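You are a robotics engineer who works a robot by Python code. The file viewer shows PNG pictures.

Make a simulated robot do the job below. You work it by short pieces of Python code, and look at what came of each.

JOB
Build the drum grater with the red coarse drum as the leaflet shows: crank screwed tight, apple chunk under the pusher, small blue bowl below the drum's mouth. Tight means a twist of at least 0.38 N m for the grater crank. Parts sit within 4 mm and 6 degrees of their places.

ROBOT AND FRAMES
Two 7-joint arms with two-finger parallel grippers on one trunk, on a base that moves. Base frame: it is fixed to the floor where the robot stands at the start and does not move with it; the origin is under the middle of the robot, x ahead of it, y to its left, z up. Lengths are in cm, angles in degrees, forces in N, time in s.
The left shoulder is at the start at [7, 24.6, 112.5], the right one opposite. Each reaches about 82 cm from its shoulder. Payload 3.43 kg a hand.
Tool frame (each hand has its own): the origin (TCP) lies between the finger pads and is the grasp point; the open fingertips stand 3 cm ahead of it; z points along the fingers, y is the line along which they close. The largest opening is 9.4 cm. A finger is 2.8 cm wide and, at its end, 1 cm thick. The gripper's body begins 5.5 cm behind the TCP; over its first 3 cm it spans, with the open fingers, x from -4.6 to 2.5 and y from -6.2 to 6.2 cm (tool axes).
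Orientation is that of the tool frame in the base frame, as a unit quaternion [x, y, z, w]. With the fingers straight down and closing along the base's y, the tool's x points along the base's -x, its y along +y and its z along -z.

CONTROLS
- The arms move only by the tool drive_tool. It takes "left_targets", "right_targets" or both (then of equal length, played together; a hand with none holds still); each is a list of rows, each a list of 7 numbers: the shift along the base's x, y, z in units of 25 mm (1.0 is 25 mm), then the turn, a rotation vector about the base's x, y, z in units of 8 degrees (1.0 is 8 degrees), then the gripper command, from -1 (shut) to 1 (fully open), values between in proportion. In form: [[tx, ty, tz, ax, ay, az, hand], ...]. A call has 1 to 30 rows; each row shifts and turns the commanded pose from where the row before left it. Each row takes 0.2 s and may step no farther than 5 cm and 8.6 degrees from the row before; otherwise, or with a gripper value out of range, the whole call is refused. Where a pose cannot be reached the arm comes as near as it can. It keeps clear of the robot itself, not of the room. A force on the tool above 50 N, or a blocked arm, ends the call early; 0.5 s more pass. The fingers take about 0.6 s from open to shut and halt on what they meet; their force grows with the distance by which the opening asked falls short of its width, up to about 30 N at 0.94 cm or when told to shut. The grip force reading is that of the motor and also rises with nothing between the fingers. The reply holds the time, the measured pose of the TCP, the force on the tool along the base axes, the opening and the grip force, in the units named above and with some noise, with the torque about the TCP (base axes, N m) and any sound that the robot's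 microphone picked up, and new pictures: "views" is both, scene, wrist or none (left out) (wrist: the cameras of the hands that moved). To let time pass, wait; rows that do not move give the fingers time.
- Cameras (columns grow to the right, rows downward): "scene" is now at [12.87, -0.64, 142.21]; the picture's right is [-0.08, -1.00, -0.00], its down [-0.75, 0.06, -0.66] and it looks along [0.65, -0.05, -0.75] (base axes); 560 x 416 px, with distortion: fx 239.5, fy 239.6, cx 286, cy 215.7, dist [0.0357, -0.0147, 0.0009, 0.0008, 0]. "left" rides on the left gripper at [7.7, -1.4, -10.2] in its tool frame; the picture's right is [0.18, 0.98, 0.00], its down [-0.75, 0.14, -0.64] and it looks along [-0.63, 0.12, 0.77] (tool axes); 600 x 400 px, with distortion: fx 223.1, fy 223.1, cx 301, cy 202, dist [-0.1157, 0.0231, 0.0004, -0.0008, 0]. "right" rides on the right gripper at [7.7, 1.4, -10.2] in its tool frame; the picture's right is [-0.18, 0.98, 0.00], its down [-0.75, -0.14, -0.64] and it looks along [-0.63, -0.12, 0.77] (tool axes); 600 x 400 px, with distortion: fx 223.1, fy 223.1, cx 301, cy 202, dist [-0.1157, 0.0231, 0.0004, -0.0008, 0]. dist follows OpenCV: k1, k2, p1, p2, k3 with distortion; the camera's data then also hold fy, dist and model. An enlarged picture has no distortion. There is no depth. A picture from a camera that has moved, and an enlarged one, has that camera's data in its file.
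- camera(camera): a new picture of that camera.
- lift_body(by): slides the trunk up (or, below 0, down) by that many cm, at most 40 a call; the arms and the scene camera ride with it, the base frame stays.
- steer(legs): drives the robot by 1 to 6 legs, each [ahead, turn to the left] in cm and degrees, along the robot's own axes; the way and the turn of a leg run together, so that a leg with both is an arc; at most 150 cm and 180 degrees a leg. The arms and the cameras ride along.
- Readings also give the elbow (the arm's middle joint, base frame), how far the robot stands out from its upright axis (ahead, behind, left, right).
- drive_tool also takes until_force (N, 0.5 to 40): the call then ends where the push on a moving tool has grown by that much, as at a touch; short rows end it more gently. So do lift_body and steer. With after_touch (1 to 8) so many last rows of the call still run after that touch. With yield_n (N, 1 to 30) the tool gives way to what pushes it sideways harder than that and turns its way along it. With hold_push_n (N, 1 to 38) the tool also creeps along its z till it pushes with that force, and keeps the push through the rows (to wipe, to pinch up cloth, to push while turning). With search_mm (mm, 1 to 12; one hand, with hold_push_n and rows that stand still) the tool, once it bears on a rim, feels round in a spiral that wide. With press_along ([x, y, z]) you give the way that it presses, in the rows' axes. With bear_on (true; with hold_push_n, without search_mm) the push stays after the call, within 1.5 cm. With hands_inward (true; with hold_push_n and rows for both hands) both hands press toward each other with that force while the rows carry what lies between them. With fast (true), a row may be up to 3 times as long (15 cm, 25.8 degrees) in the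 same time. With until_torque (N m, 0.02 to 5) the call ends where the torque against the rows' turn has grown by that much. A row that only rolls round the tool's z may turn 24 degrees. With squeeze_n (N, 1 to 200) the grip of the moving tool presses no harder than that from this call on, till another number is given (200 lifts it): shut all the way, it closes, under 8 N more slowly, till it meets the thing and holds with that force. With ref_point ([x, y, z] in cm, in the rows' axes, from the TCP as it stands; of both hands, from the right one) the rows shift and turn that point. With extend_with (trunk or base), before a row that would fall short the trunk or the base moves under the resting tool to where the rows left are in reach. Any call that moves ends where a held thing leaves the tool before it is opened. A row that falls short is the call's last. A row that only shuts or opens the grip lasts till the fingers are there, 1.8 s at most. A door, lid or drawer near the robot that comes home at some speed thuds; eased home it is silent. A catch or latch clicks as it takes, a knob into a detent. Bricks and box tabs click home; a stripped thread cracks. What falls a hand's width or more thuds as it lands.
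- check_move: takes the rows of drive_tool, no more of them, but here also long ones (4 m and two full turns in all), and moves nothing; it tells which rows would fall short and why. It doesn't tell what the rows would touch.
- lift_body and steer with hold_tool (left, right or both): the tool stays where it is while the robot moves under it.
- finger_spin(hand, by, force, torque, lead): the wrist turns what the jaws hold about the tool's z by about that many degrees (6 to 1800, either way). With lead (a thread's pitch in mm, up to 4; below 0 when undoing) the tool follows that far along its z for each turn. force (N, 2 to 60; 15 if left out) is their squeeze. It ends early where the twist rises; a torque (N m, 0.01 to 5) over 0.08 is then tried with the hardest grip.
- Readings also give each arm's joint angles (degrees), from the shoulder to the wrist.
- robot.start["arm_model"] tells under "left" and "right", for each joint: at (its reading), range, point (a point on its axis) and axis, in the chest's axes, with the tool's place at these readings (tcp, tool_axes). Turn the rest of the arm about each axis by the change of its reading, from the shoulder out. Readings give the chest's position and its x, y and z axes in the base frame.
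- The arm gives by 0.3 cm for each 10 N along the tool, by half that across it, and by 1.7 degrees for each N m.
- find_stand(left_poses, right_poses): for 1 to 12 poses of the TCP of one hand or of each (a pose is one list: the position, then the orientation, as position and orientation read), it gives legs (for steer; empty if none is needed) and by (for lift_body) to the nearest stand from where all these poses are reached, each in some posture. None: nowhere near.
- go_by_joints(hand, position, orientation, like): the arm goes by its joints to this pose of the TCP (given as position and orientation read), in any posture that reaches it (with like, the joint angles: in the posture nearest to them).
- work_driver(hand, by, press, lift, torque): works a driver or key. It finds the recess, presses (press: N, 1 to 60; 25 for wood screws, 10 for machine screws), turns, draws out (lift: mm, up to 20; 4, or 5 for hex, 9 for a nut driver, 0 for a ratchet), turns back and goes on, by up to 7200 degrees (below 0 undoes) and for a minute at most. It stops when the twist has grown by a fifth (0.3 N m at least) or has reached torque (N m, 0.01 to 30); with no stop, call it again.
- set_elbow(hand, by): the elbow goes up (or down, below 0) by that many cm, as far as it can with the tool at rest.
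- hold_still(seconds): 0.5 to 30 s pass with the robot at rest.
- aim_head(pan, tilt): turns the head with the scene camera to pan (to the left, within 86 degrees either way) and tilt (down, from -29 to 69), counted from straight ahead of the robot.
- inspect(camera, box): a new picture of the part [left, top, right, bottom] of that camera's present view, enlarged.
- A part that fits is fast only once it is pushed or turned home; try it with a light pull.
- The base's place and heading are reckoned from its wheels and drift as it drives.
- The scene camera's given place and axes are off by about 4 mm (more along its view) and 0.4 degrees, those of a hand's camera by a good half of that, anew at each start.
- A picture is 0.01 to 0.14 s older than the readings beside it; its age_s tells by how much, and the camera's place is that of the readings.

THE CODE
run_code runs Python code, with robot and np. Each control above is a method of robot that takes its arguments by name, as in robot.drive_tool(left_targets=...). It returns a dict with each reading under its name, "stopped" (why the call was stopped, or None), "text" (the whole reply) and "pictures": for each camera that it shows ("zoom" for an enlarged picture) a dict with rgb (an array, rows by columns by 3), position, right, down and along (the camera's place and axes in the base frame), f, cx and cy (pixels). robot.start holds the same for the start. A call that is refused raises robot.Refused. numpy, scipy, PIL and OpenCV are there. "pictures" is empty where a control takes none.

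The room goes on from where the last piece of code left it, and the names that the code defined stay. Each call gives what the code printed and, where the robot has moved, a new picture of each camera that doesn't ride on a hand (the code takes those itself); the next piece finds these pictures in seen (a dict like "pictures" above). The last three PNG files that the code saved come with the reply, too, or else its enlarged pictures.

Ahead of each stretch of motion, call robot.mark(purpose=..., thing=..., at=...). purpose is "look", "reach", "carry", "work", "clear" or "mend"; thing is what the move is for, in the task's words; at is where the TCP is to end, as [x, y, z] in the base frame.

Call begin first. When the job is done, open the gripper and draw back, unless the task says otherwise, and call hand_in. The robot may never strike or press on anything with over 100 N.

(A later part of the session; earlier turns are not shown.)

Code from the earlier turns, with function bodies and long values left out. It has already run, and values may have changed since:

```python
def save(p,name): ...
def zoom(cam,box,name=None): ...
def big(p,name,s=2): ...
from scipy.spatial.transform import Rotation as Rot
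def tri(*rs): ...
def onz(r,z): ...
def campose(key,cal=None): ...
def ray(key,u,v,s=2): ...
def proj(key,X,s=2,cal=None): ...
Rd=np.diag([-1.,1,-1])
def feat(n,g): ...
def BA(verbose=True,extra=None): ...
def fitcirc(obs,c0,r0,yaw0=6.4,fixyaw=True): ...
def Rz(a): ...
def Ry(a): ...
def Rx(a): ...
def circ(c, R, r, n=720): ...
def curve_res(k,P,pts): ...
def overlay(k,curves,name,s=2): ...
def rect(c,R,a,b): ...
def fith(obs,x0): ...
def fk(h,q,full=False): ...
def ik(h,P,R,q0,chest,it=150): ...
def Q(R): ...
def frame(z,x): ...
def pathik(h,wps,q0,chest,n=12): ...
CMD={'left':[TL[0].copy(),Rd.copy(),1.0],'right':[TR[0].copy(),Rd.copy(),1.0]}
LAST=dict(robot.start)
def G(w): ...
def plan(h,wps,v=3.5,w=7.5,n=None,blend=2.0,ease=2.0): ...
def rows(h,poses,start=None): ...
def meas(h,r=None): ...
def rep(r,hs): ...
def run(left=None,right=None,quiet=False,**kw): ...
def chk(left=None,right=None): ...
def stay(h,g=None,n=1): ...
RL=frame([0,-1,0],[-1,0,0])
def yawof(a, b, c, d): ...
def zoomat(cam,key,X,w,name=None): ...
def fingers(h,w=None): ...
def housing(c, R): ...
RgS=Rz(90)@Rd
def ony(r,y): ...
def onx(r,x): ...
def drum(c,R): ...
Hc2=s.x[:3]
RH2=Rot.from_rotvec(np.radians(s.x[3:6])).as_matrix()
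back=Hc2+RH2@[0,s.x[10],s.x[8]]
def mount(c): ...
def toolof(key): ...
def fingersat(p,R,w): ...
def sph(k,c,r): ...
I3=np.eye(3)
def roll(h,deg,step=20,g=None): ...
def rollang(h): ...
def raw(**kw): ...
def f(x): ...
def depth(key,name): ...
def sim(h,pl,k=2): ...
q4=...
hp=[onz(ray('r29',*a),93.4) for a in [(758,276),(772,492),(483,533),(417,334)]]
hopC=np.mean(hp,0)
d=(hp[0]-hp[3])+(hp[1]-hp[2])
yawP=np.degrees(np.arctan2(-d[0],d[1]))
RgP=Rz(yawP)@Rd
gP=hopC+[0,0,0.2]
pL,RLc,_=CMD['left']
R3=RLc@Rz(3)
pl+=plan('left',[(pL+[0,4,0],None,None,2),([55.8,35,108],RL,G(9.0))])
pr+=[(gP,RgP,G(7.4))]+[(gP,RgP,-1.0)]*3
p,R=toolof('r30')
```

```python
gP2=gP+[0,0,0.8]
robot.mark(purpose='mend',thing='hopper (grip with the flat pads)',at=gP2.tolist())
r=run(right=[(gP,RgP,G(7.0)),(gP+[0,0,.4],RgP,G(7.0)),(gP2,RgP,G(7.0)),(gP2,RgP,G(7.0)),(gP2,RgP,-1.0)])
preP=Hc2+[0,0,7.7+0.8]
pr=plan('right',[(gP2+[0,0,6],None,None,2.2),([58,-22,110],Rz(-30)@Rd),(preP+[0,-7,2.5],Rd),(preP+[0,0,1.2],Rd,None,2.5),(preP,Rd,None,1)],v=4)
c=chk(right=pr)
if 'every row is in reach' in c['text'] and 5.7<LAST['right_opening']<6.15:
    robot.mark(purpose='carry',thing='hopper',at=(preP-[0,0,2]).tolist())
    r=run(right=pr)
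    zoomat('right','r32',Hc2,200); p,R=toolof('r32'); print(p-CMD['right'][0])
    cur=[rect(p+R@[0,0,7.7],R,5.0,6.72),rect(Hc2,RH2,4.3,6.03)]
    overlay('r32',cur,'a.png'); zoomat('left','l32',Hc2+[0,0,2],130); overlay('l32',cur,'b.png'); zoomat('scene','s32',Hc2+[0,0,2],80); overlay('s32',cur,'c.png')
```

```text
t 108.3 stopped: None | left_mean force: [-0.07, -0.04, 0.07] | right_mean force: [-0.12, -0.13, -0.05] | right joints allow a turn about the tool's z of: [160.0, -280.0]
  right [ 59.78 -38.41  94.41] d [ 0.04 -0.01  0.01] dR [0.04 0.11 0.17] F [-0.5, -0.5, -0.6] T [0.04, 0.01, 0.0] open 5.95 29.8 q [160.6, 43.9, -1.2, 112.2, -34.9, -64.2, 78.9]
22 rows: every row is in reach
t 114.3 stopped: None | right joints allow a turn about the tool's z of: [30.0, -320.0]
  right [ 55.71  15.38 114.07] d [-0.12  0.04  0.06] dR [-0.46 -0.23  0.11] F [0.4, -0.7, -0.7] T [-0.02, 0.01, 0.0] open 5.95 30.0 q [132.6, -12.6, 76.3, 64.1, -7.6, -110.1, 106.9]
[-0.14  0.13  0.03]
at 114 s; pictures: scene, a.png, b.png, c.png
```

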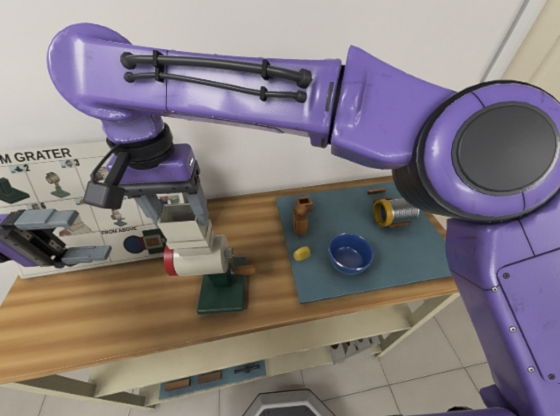

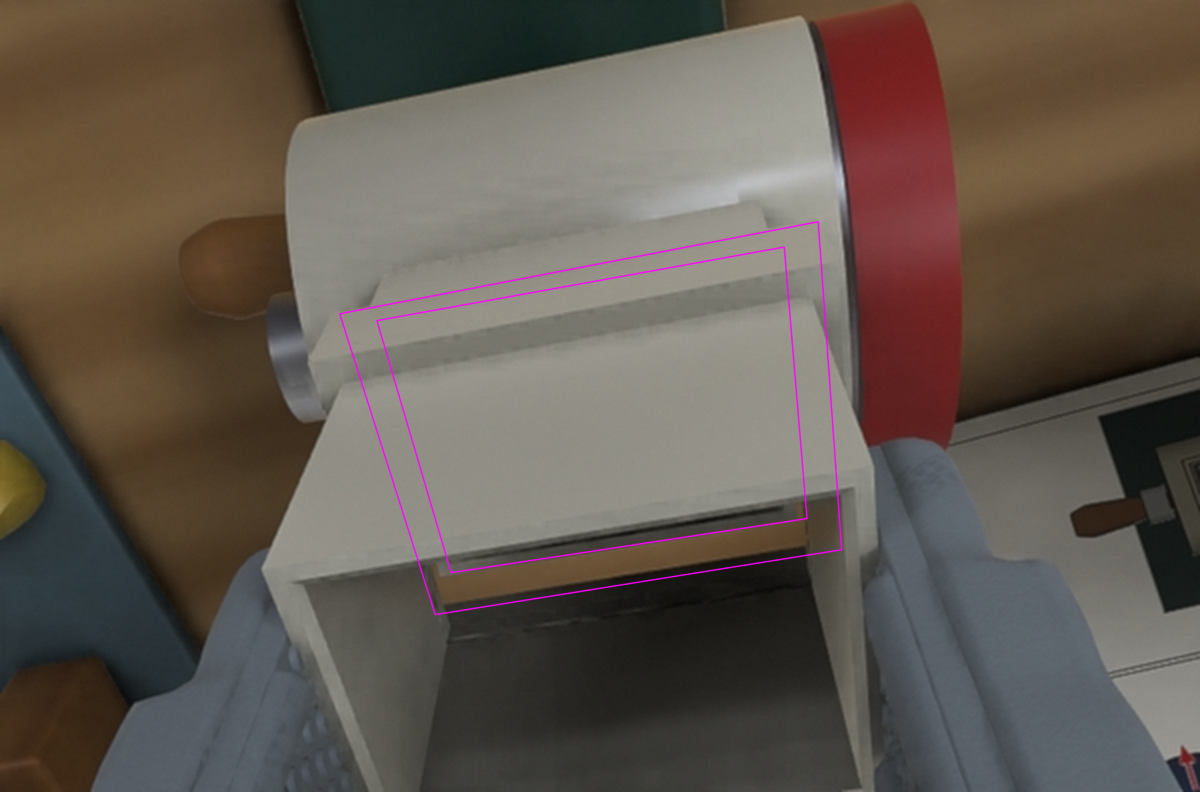

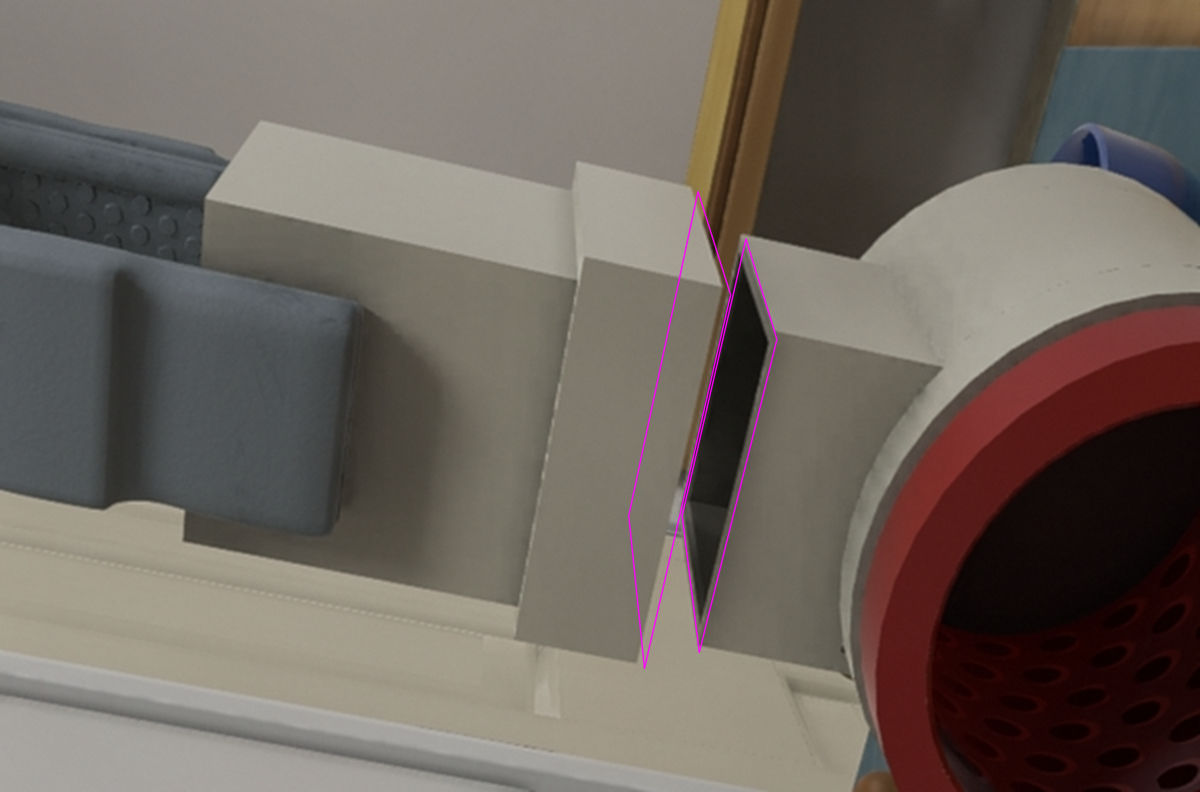

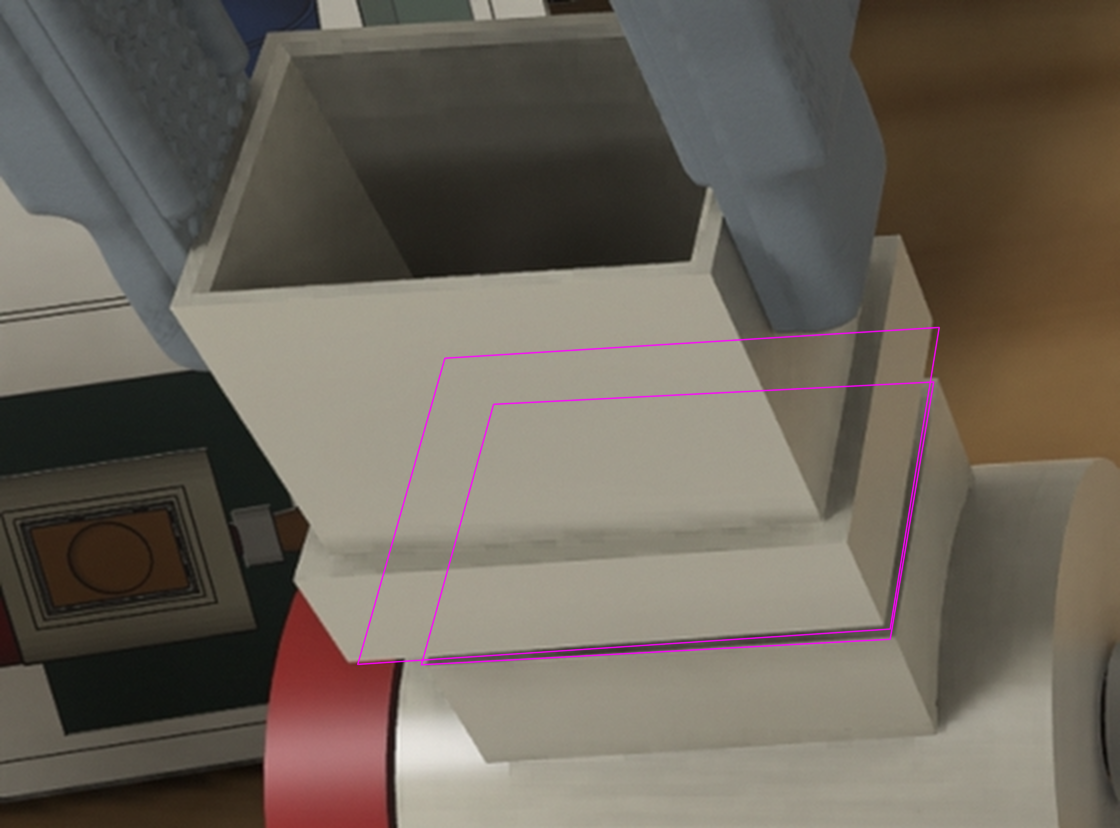

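```python
a=tri(ray('s32',349,663),ray('l32',722,287)); b=tri(ray('s32',884,625),ray('l32',691,186)); c=ony(ray('l32',637,662),a[0][1])
a2=tri(ray('s32',424,664),ray('l32',776,332)); b2=tri(ray('s32',892,637),ray('l32',742,234)); c2=ony(ray('l32',699,645),a2[0][1])
t=tri(ray('s32',170,308),ray('l32',206,198)); t2=tri(ray('s32',710,273),ray('l32',261,121)); t3=ony(ray('l32',184,542),t[0][1])
print(a,b,c); print(a2,b2,c2); print('collar',(b[0]+c)/2,'chute',(b2[0]+c2)/2,'top',(t2[0]+t3)/2)
off=(b2[0]+c2)/2-(b[0]+c)/2; print(off)
```

```text
(array([ 53.14,  18.82, 106.45]), array([0., 0.])) (array([ 53.18,  12.1 , 106.48]), array([0.01, 0.01])) [ 58.13  18.82 106.46]
(array([ 53.65,  18.3 , 105.57]), array([0.02, 0.02])) (array([ 53.64,  12.28, 105.56]), array([0.01, 0.01])) [ 57.91  18.3  105.56]
collar [ 55.66  15.46 106.47] chute [ 55.78  15.29 105.56] top [ 55.65  15.52 113.07]
[ 0.12 -0.17 -0.91]
at 114 s; pictures: none, as the robot has not moved
```

```python
p0=CMD['right'][0]+[off[0]+0.02,off[1]-0.05,0]; R0=Rot.from_rotvec(np.radians([.4,.15,-.15])).as_matrix()@Rd
r=run(right=plan('right',[(p0+[0,0,-0.5],R0),(p0+[0,0,-3.0],R0)],v=0.25,ease=1),until_force=8)
print(p0)
zoomat('left','l33',Hc2+[0,0,2],130,'a.png'); zoomat('scene','s33',Hc2+[0,0,2],80,'b.png')
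```

```text
t 117.6 stopped: stopped in row 14 (right hand): the force on the tool changed by as much as was asked; the commanded pose now lies on the row's line, as far along as the tool got | right joints allow a turn about the tool's z of: [40.0, -330.0] | stopped in row 14 (right hand): the force on the tool changed by as much as was asked; the commanded pose now lies on the row's line, as far along as the tool got
  right [ 55.97  15.19 111.73] d [0. 0. 0.] dR [0. 0. 0.] F [0.6, 0.4, 1.2] T [0.0, 0.04, 0.02] open 5.95 30.2 q [131.5, -11.5, 74.6, 67.6, -10.4, -105.1, 105.5]
[ 55.97  15.12 114.01]
at 118 s; pictures: scene, a.png, b.png
```

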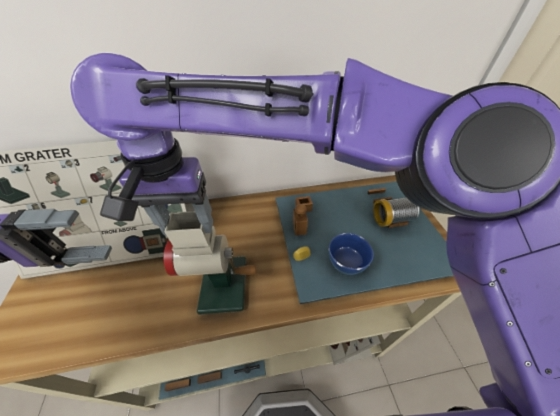

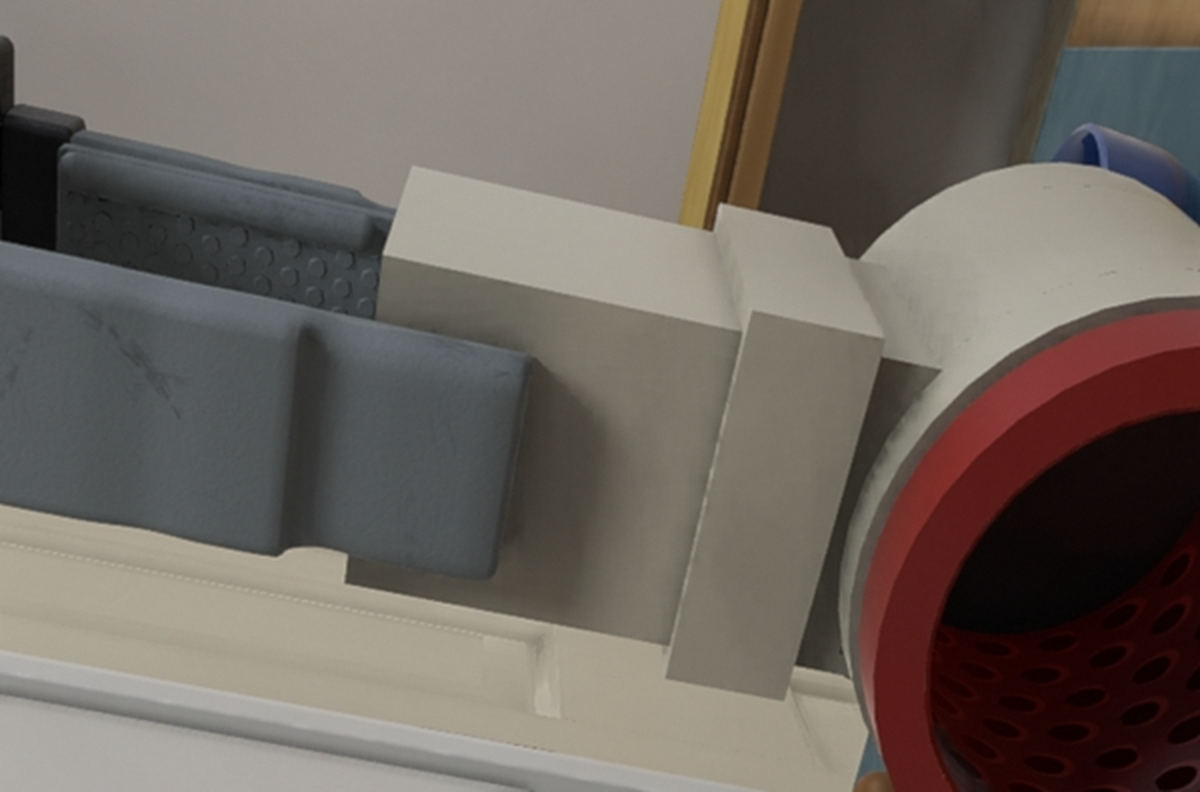

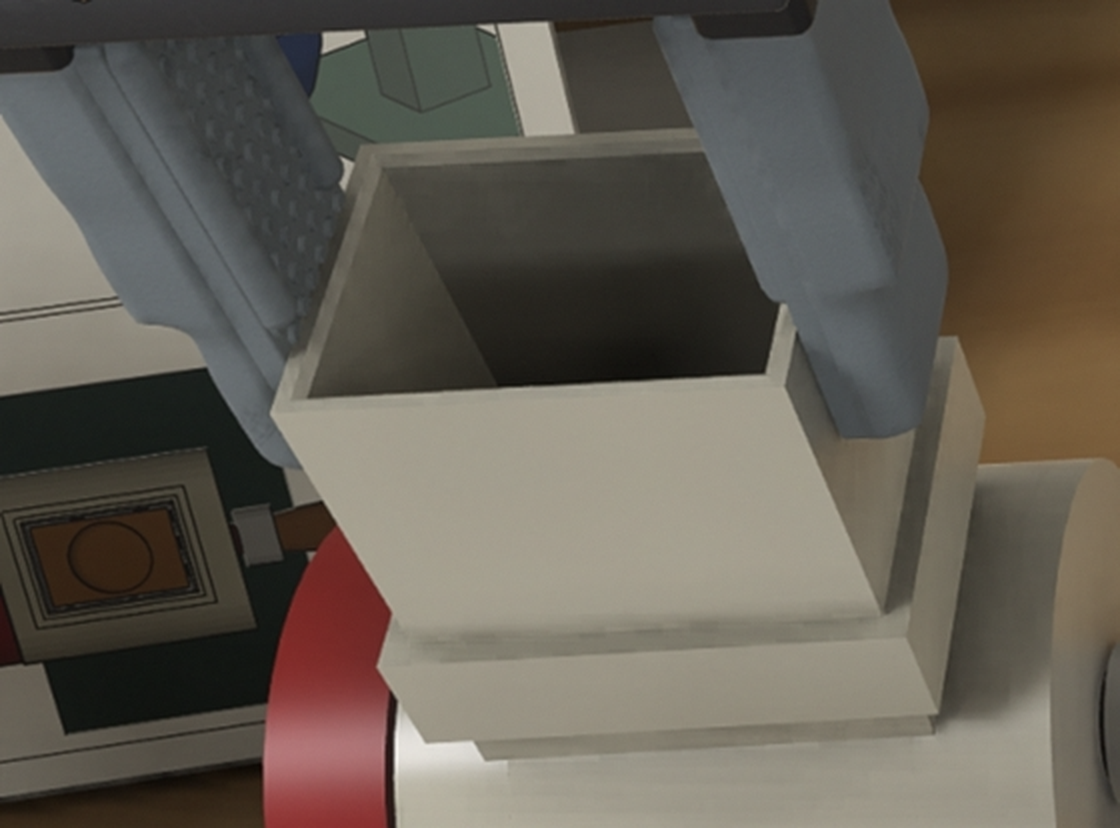

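```python
robot.mark(purpose='work',thing='hopper (press home)',at=CMD['right'][0].tolist())
r=run(right=stay('right',n=5),hold_push_n=15)
zoomat('left','l34',Hc2+[0,0,2],130,'a.png')
print([onz(ray('l_apple',*q),88.7) for q in [(460,485),(690,432)]],[onz(ray('s_bowl',*q),88.7) for q in [(232,358),(335,312)]])
zoomat('scene','s34',[62.6,-7,87.7],45,'b.png')
```

```text
t 118.8 stopped: None | left_mean force: [0.05, -0.08, 0.28] | right_mean force: [0.57, 0.98, 10.84] | right joints allow a turn about the tool's z of: [40.0, -330.0]
  right [ 55.95  15.17 111.72] d [0. 0. 0.] dR [0. 0. 0.] F [1.6, 1.5, 14.3] T [-0.29, 0.09, 0.02] open 5.95 29.5 q [131.5, -11.4, 74.5, 67.7, -10.5, -104.8, 105.3]
[array([63.07, -8.53, 88.7 ]), array([61.64, -4.96, 88.7 ])] [array([62.  , -5.51, 88.7 ]), array([63.44, -8.36, 88.7 ])]
at 119 s; pictures: scene, a.png, b.png
```

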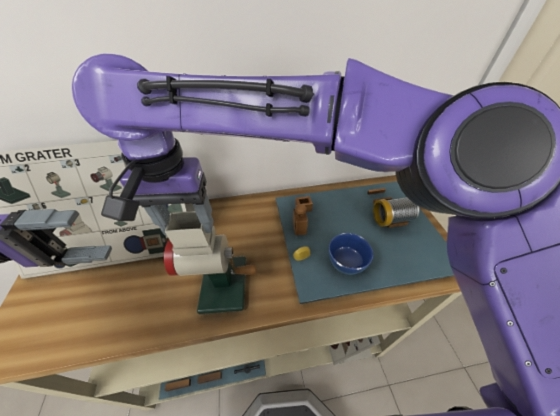

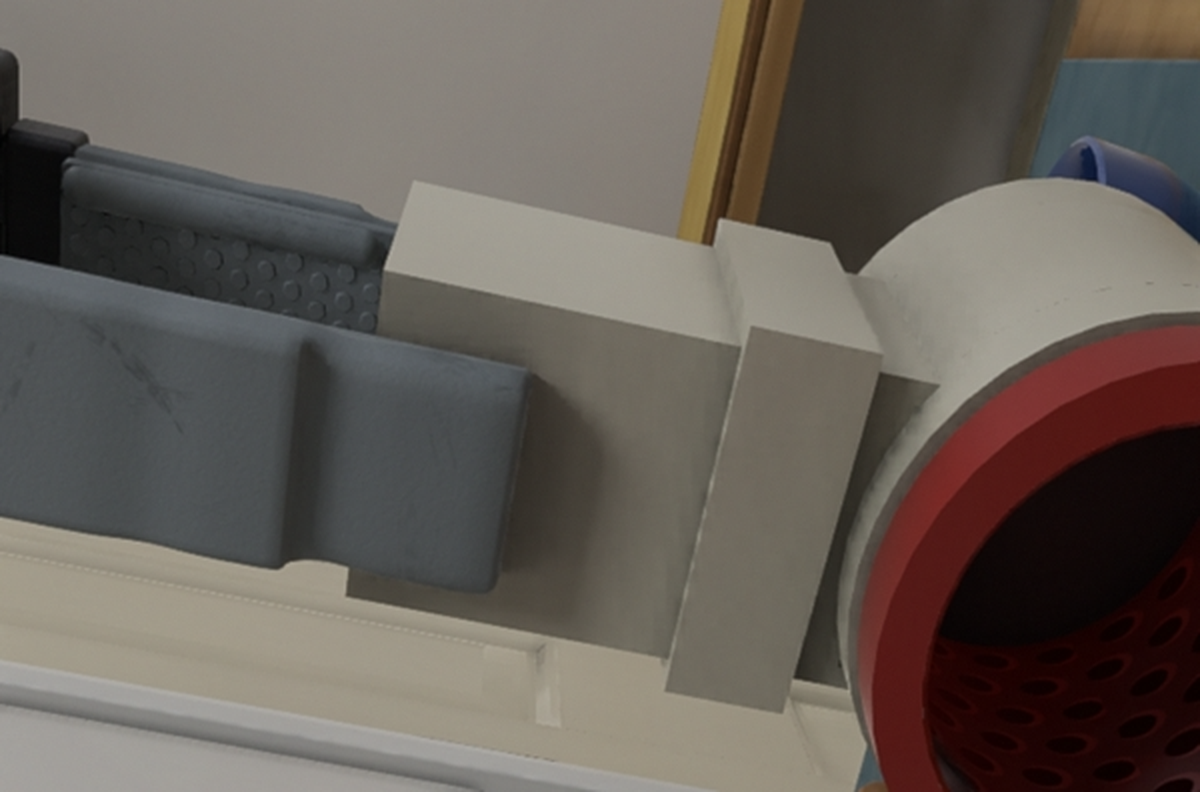

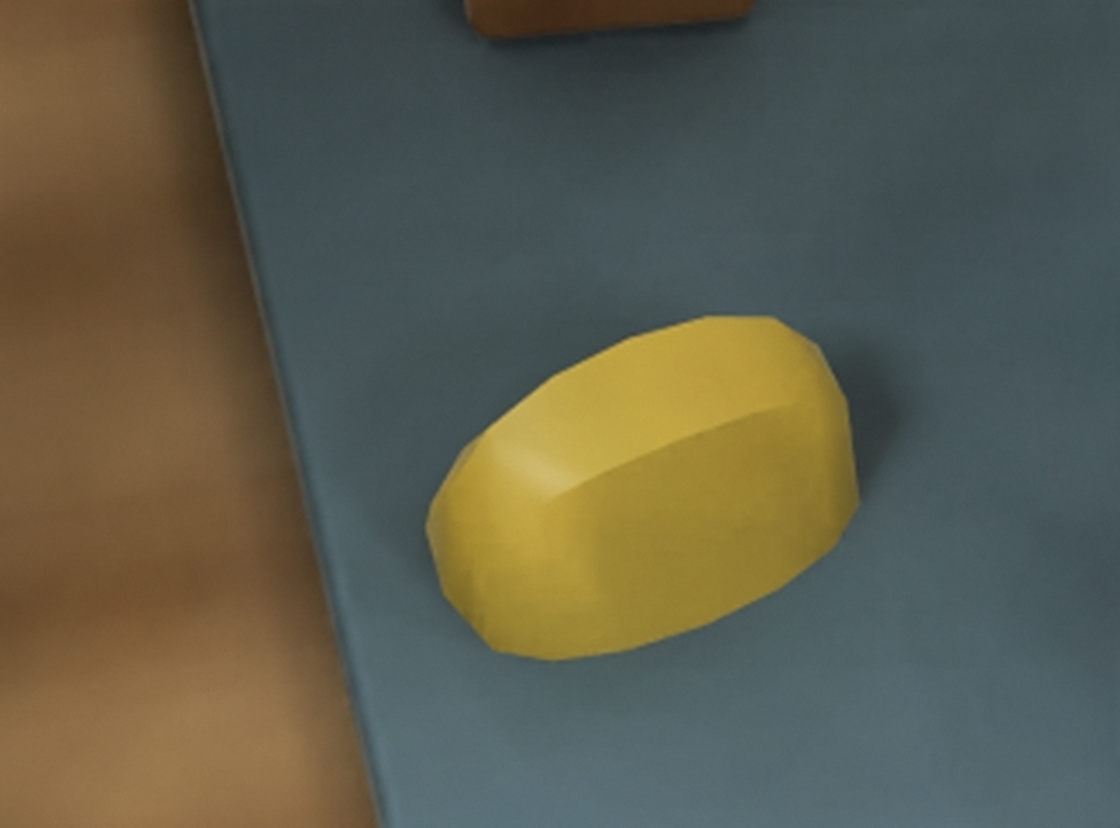

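```python
p,R,_=CMD['right']; p=p-[0,0,0.55]; CMD['right'][0]=p
robot.mark(purpose='clear',thing='hopper',at=(p+[0,0,4]).tolist())
r=run(right=[(p+[0,0,0.4],R,G(6.4)),(p+[0,0,0.6],R,G(7.6)),(p+[0,0,0.9],R,G(8.0)),(p+[0,0,2.2],R,G(8.0)),(p+[0,0,3.8],R,G(8.0))])
CMD['right'][:2]=meas('right')
ap=np.array([62.6,-6.9,86.7]); RgA=Rz(115)@Rd; gA=ap+[0,0,3.15]
p=CMD['right'][0]
pr=plan('right',[(p+[0.5,-9,1.0],Rz(22)@Rd,G(8)),(gA+[-1,1,15],Rz(95)@Rd,G(4.8)),(gA+[0,0,8],RgA,G(4.8)),(gA+[0,0,4.5],RgA,G(4.8),2)],w=8.2)
sim('right',pr,3); c=chk(right=pr+[(gA,RgA,0)])
if 'every row is in reach' in c['text']:
    robot.mark(purpose='reach',thing='apple chunk',at=gA.tolist())
    r=run(right=pr)
    zoomat('right','r35',ap,200); p,R=toolof('r35'); print(p-CMD['right'][0])
    cur=[rect(ap+[0,0,.4],Rz(25),2.8,4.4),np.array([ap+Rz(25)@[0,y,2.1] for y in (-2,2)])]
    overlay('r35',cur+fingersat(p,R,5),'a.png')
    zoomat('scene','s35',Hc2+[0,0,4],80,'b.png'); zoomat('left','l35',Hc2+[0,0,2],130,'c.png')
```

```text
t 120.3 stopped: None | right joints allow a turn about the tool's z of: [30.0, -320.0]
  right [ 55.83  15.16 114.91] d [-0.12 -0.01 -0.06] dR [ 0.23 -0.    0.11] F [0.1, -0.2, -0.2] T [0.0, -0.03, 0.05] open 8.03 0.0 q [134.4, -12.1, 75.0, 63.7, -5.4, -109.6, 105.7]
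[ 56.2   8.8 115.5] cam [ 46.   8. 127.] wr [ 56.   9. 135.] el [ 44. -22. 132.] [ 133.    1.   78.   78.  -10. -111.   92.] 0.0
[ 57.6   3.2 113.2] cam [ 49.  -2. 124.] wr [ 58.   3. 132.] el [ 46. -28. 129.] [ 125.   13.   83.   88.  -18. -113.   71.] 0.0
[ 59.4  -0.9 109.5] cam [ 53.  -9. 120.] wr [ 59.  -1. 128.] el [ 48. -32. 124.] [ 115.   21.   88.   95.  -27. -116.   49.] 0.0
[ 61.1  -4.8 105.7] cam [ 59. -15. 117.] wr [ 61.  -5. 125.] el [ 48. -35. 120.] [ 105.   28.   93.   99.  -34. -120.   25.] 0.0
[62.5 -6.8 98.6] cam [ 65. -17. 110.] wr [ 62.  -7. 118.] el [ 49. -37. 113.] [  90.   31.   98.  102.  -47. -121.   -1.] 0.0
[62.6 -6.9 94.4] cam [ 65. -17. 105.] wr [ 63.  -7. 113.] el [ 48. -37. 110.] [  84.   32.   98.  102.  -54. -118.   -5.] 0.0
19 rows: every row is in reach
t 124.2 stopped: None | right joints allow a turn about the tool's z of: [250.0, -190.0]
  right [62.68 -6.82 94.38] d [0.08 0.08 0.03] dR [ 0.04 -0.16  0.07] F [0.1, 0.9, 0.0] T [0.02, 0.0, -0.02] open 4.82 0.0 q [83.1, 31.1, 99.0, 101.7, -54.5, -118.8, -5.1]
[0.03 0.16 0.03]
at 124 s; pictures: scene, a.png, b.png, c.png
```

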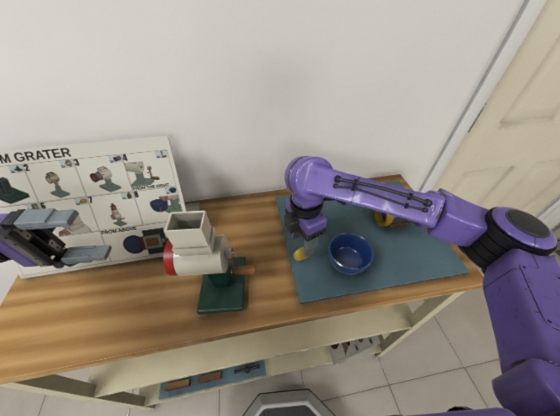

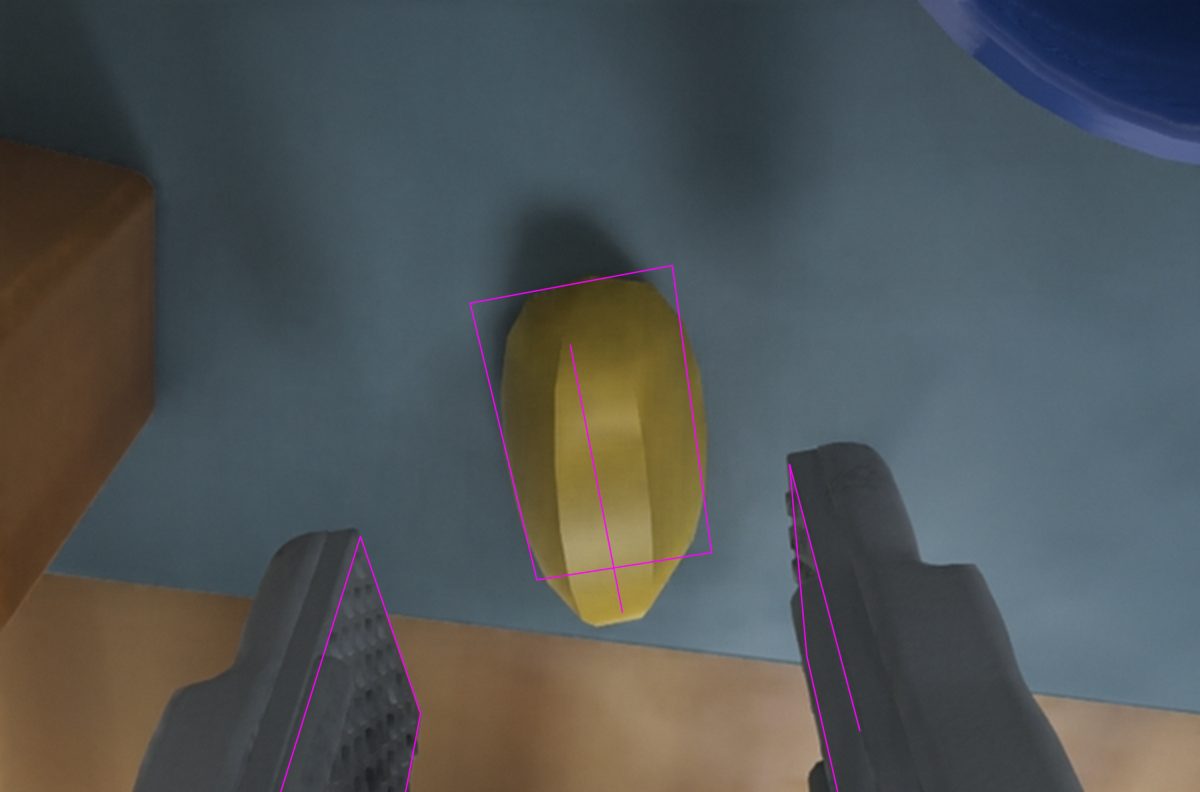

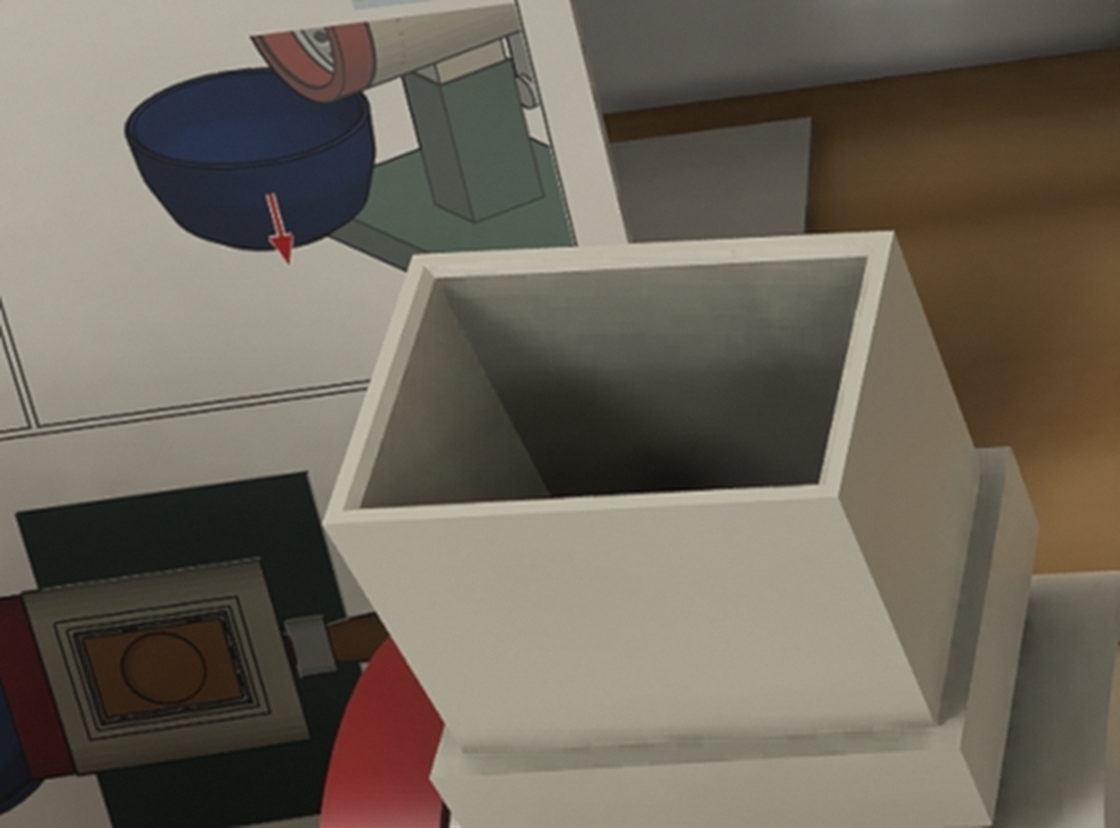

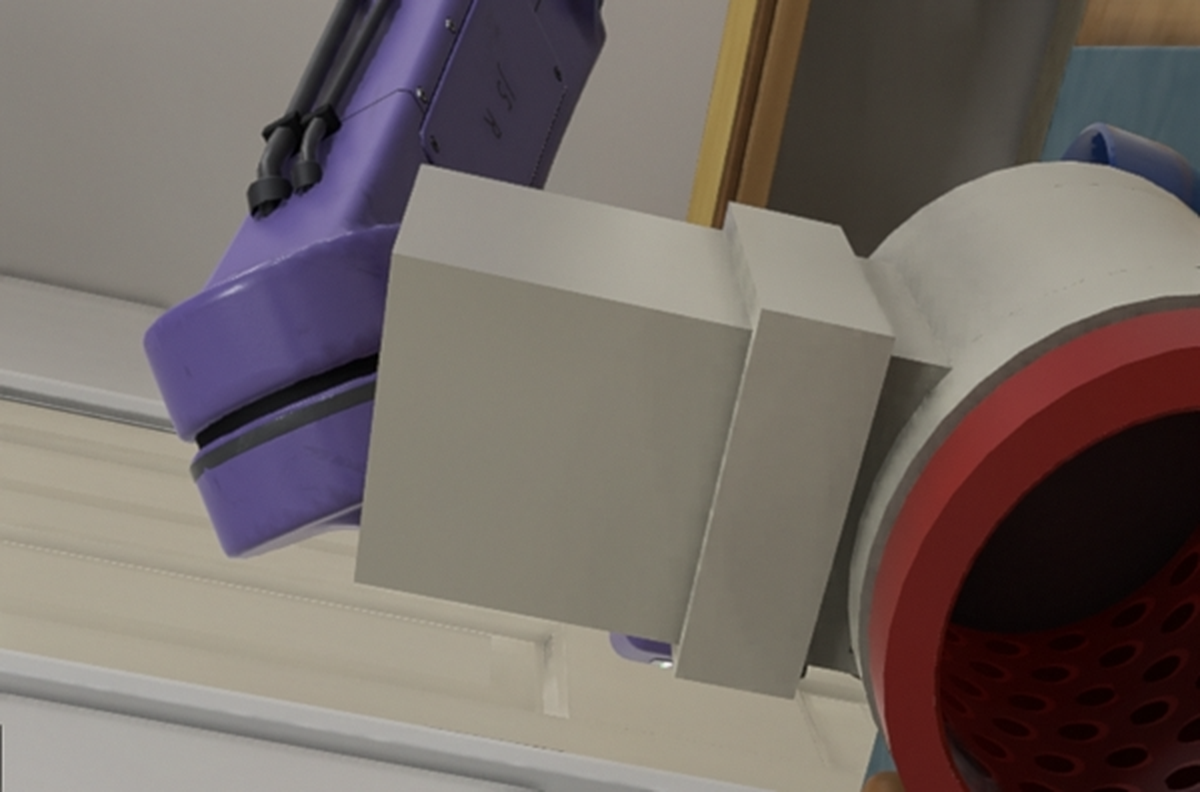

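```python
e1,e2=onz(ray('r35',596,390),88.8),onz(ray('r35',610,575),88.8); d=e2-e1; yawA=np.degrees(np.arctan2(-d[0],d[1]))
cA=(onz(ray('r35',501,420),87.3)+onz(ray('r35',706,430),87.3))/2; print(e1,e2,yawA,cA,onz(ray('r35',590,276),87.3),onz(ray('r35',612,622),88.2))
hT=[tri(ray('s35',*a),ray('l35',*b))[0] for a,b in [((323,524),(392,252)),((838,496),(421,164)),((413,254),(355,581))]]; hopT=(hT[1]+hT[2])/2; print(hT,hopT)
RgA=Rz(90+yawA)@Rd
ap=(onz(ray('r35',590,276),87.3)+onz(ray('r35',612,622),88.2))/2
gA=np.array([ap[0]-0.05,ap[1]-0.12,89.92])
r=run(right=plan('right',[(gA+[0,0,1.2],RgA,G(4.2),1.2),(gA,RgA,G(4.2),0.5)]),until_force=5)
if not r['stopped']:
    r=run(right=stay('right',-1.0),squeeze_n=10)
zoomat('right','r36',ap,200); p,R=toolof('r36'); overlay('r36',[rect(p+R@[0,0,2.6],R,4.6,2.8)],'a.png')
```

```text
[62.97 -8.22 88.8 ] [62.09 -5.64 88.8 ] 18.956991767382124 [62.59 -7.16 87.3 ] [63.3  -9.13 87.3 ] [61.75 -4.53 88.2 ]
[array([ 53.71,  18.35, 110.69]), array([ 53.7 ,  12.32, 110.67]), array([ 58.02,  18.31, 110.69])] [ 55.86  15.31 110.68]
t 126.6 stopped: None | right joints allow a turn about the tool's z of: [240.0, -190.0]
  right [62.5  -6.93 89.86] d [ 0.02  0.02 -0.06] dR [-0.09  0.07  0.17] F [1.4, -0.9, 0.7] T [-0.02, 0.01, 0.0] open 4.2 0.1 q [78.3, 31.4, 97.4, 101.7, -62.0, -114.0, -2.1]
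t 128.1 stopped: None | left_mean force: [0.09, 0.05, 0.11] | right_mean force: [-0.06, -0.29, 2.47] | right joints allow a turn about the tool's z of: [240.0, -190.0]
  right [62.51 -6.91 89.86] d [ 0.03  0.04 -0.06] dR [-0.09  0.07  0.17] F [0.4, -0.7, 2.7] T [-0.05, 0.03, -0.05] open 2.81 8.1 q [78.3, 31.3, 97.3, 101.6, -62.0, -113.9, -2.2]
at 128 s; pictures: scene, a.png
```

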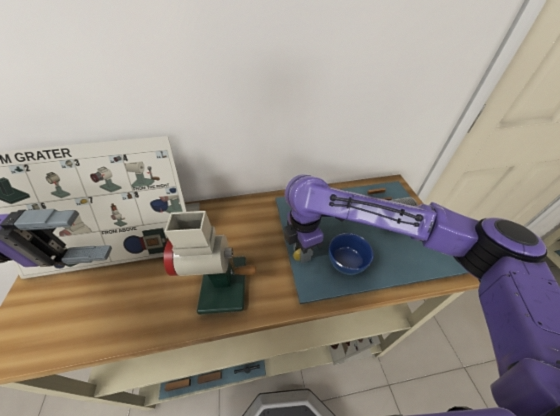

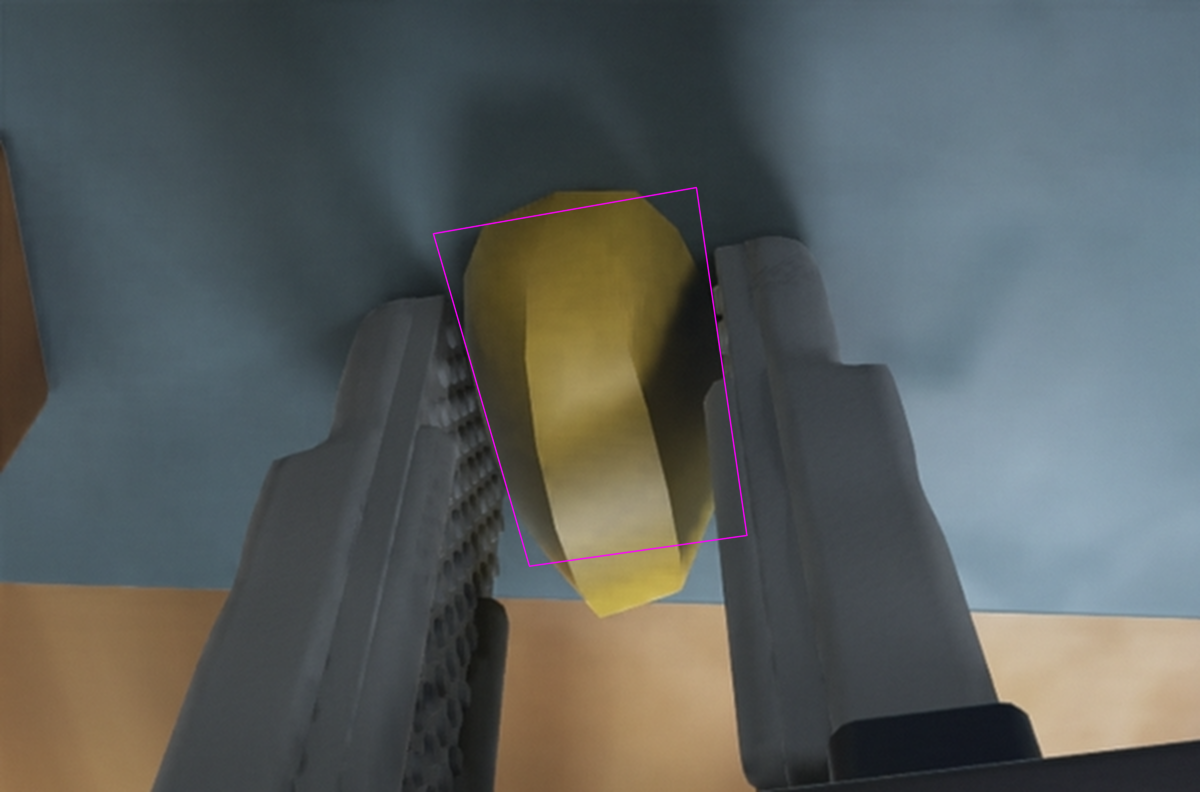

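```python
dropA=hopT+[-0.03,-0.08,3.2]
robot.mark(purpose='carry',thing='apple chunk',at=dropA.tolist())
r=run(right=plan('right',[(gA+[0,0,2.0],)],v=0.8,ease=1))
zoomat('right','r37',ap+[0,0,2],200); p,R=toolof('r37'); overlay('r37',[rect(p+R@[0,0,2.6],R,4.6,2.8)],'a.png')
zoomat('scene','s37',ap+[0,0,2],45,'b.png')
```

```text
t 129.5 stopped: None | right joints allow a turn about the tool's z of: [240.0, -190.0]
  right [62.65 -7.03 91.83] d [ 0.17 -0.08 -0.09] dR [-0.09  0.07  0.17] F [-0.3, 0.8, 0.1] T [0.02, -0.05, -0.01] open 2.81 8.9 q [81.3, 31.5, 97.0, 101.8, -58.6, -115.1, -1.3]
at 129 s; pictures: scene, a.png, b.png
```

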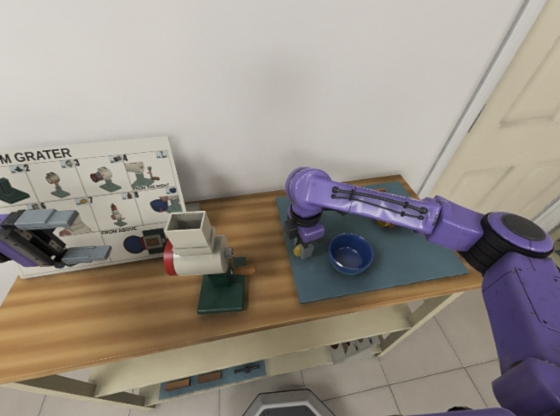

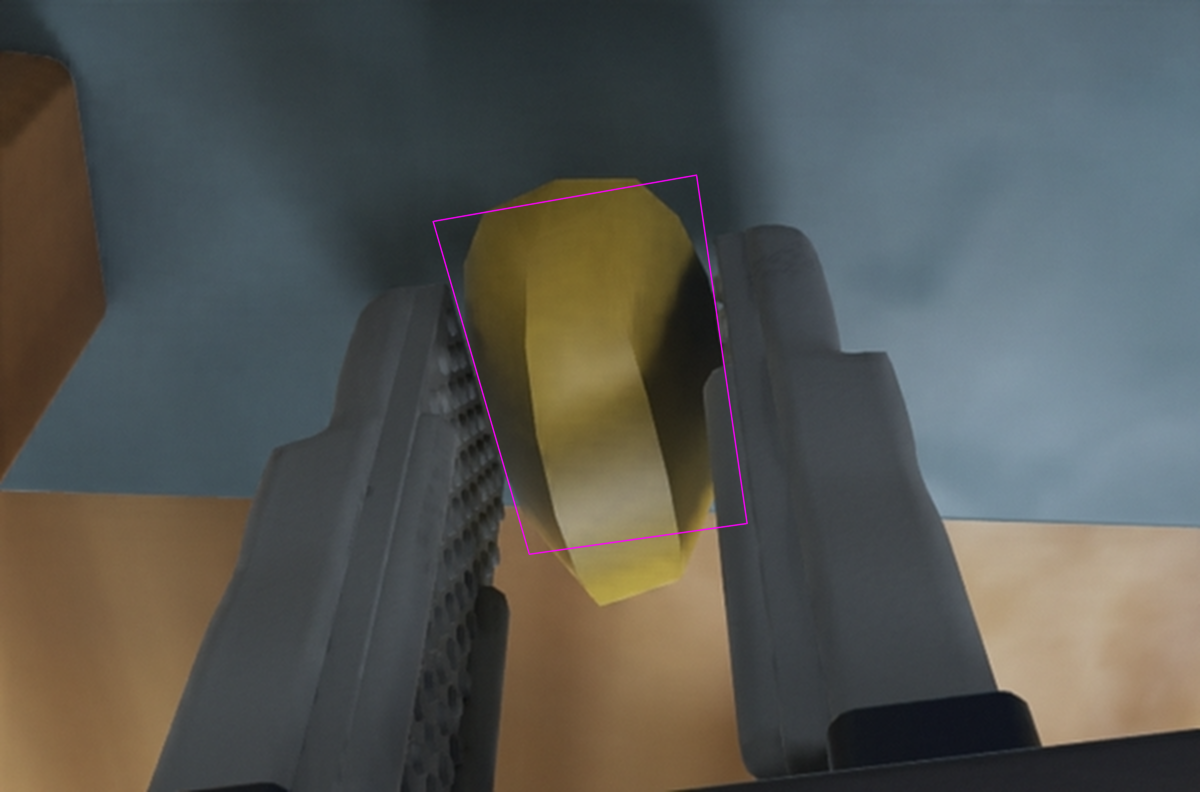

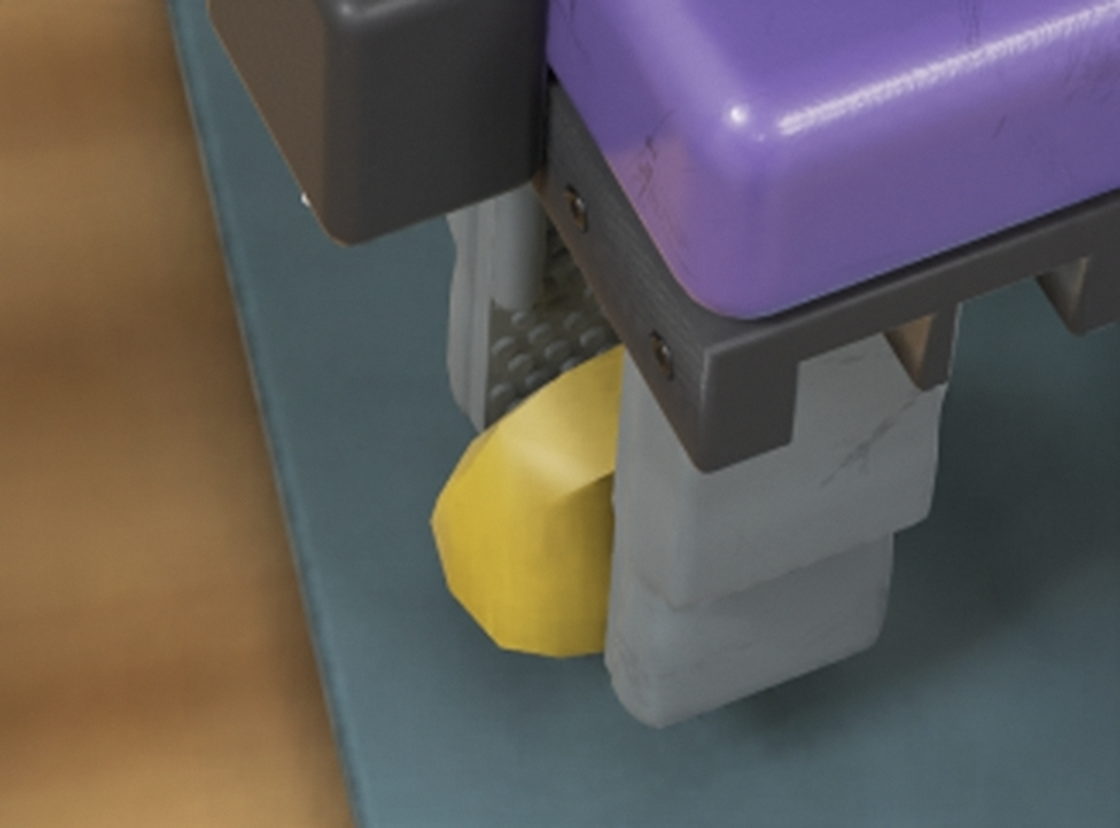

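```python
p=CMD['right'][0]
pr=plan('right',[(p+[-1,1,9],),(dropA+[1,-9,3],RgS),(dropA+[0,0,2.2],RgS,None,2.5),(dropA,RgS,None,0.8)],v=3.2)
c=chk(right=pr)
if 'every row is in reach' in c['text']:
    r=run(right=pr)
    cur=[rect(hopT,I3,3.7,5.4)]
    zoomat('right','r38',hopT,200); overlay('r38',cur,'a.png'); zoomat('left','l38',hopT,130); overlay('l38',cur,'b.png'); zoomat('scene','s38',hopT,70); overlay('s38',cur,'c.png')
```

```text
18 rows: every row is in reach
t 133.4 stopped: None | right joints allow a turn about the tool's z of: [110.0, -230.0]
  right [ 56.05  15.39 113.92] d [0.22 0.16 0.04] dR [-0.24 -0.24  0.32] F [0.2, 0.3, 1.0] T [0.04, 0.02, -0.01] open 2.8 8.6 q [118.3, -11.1, 93.7, 64.2, -20.6, -124.4, 31.6]
at 133 s; pictures: scene, a.png, b.png, c.png
```

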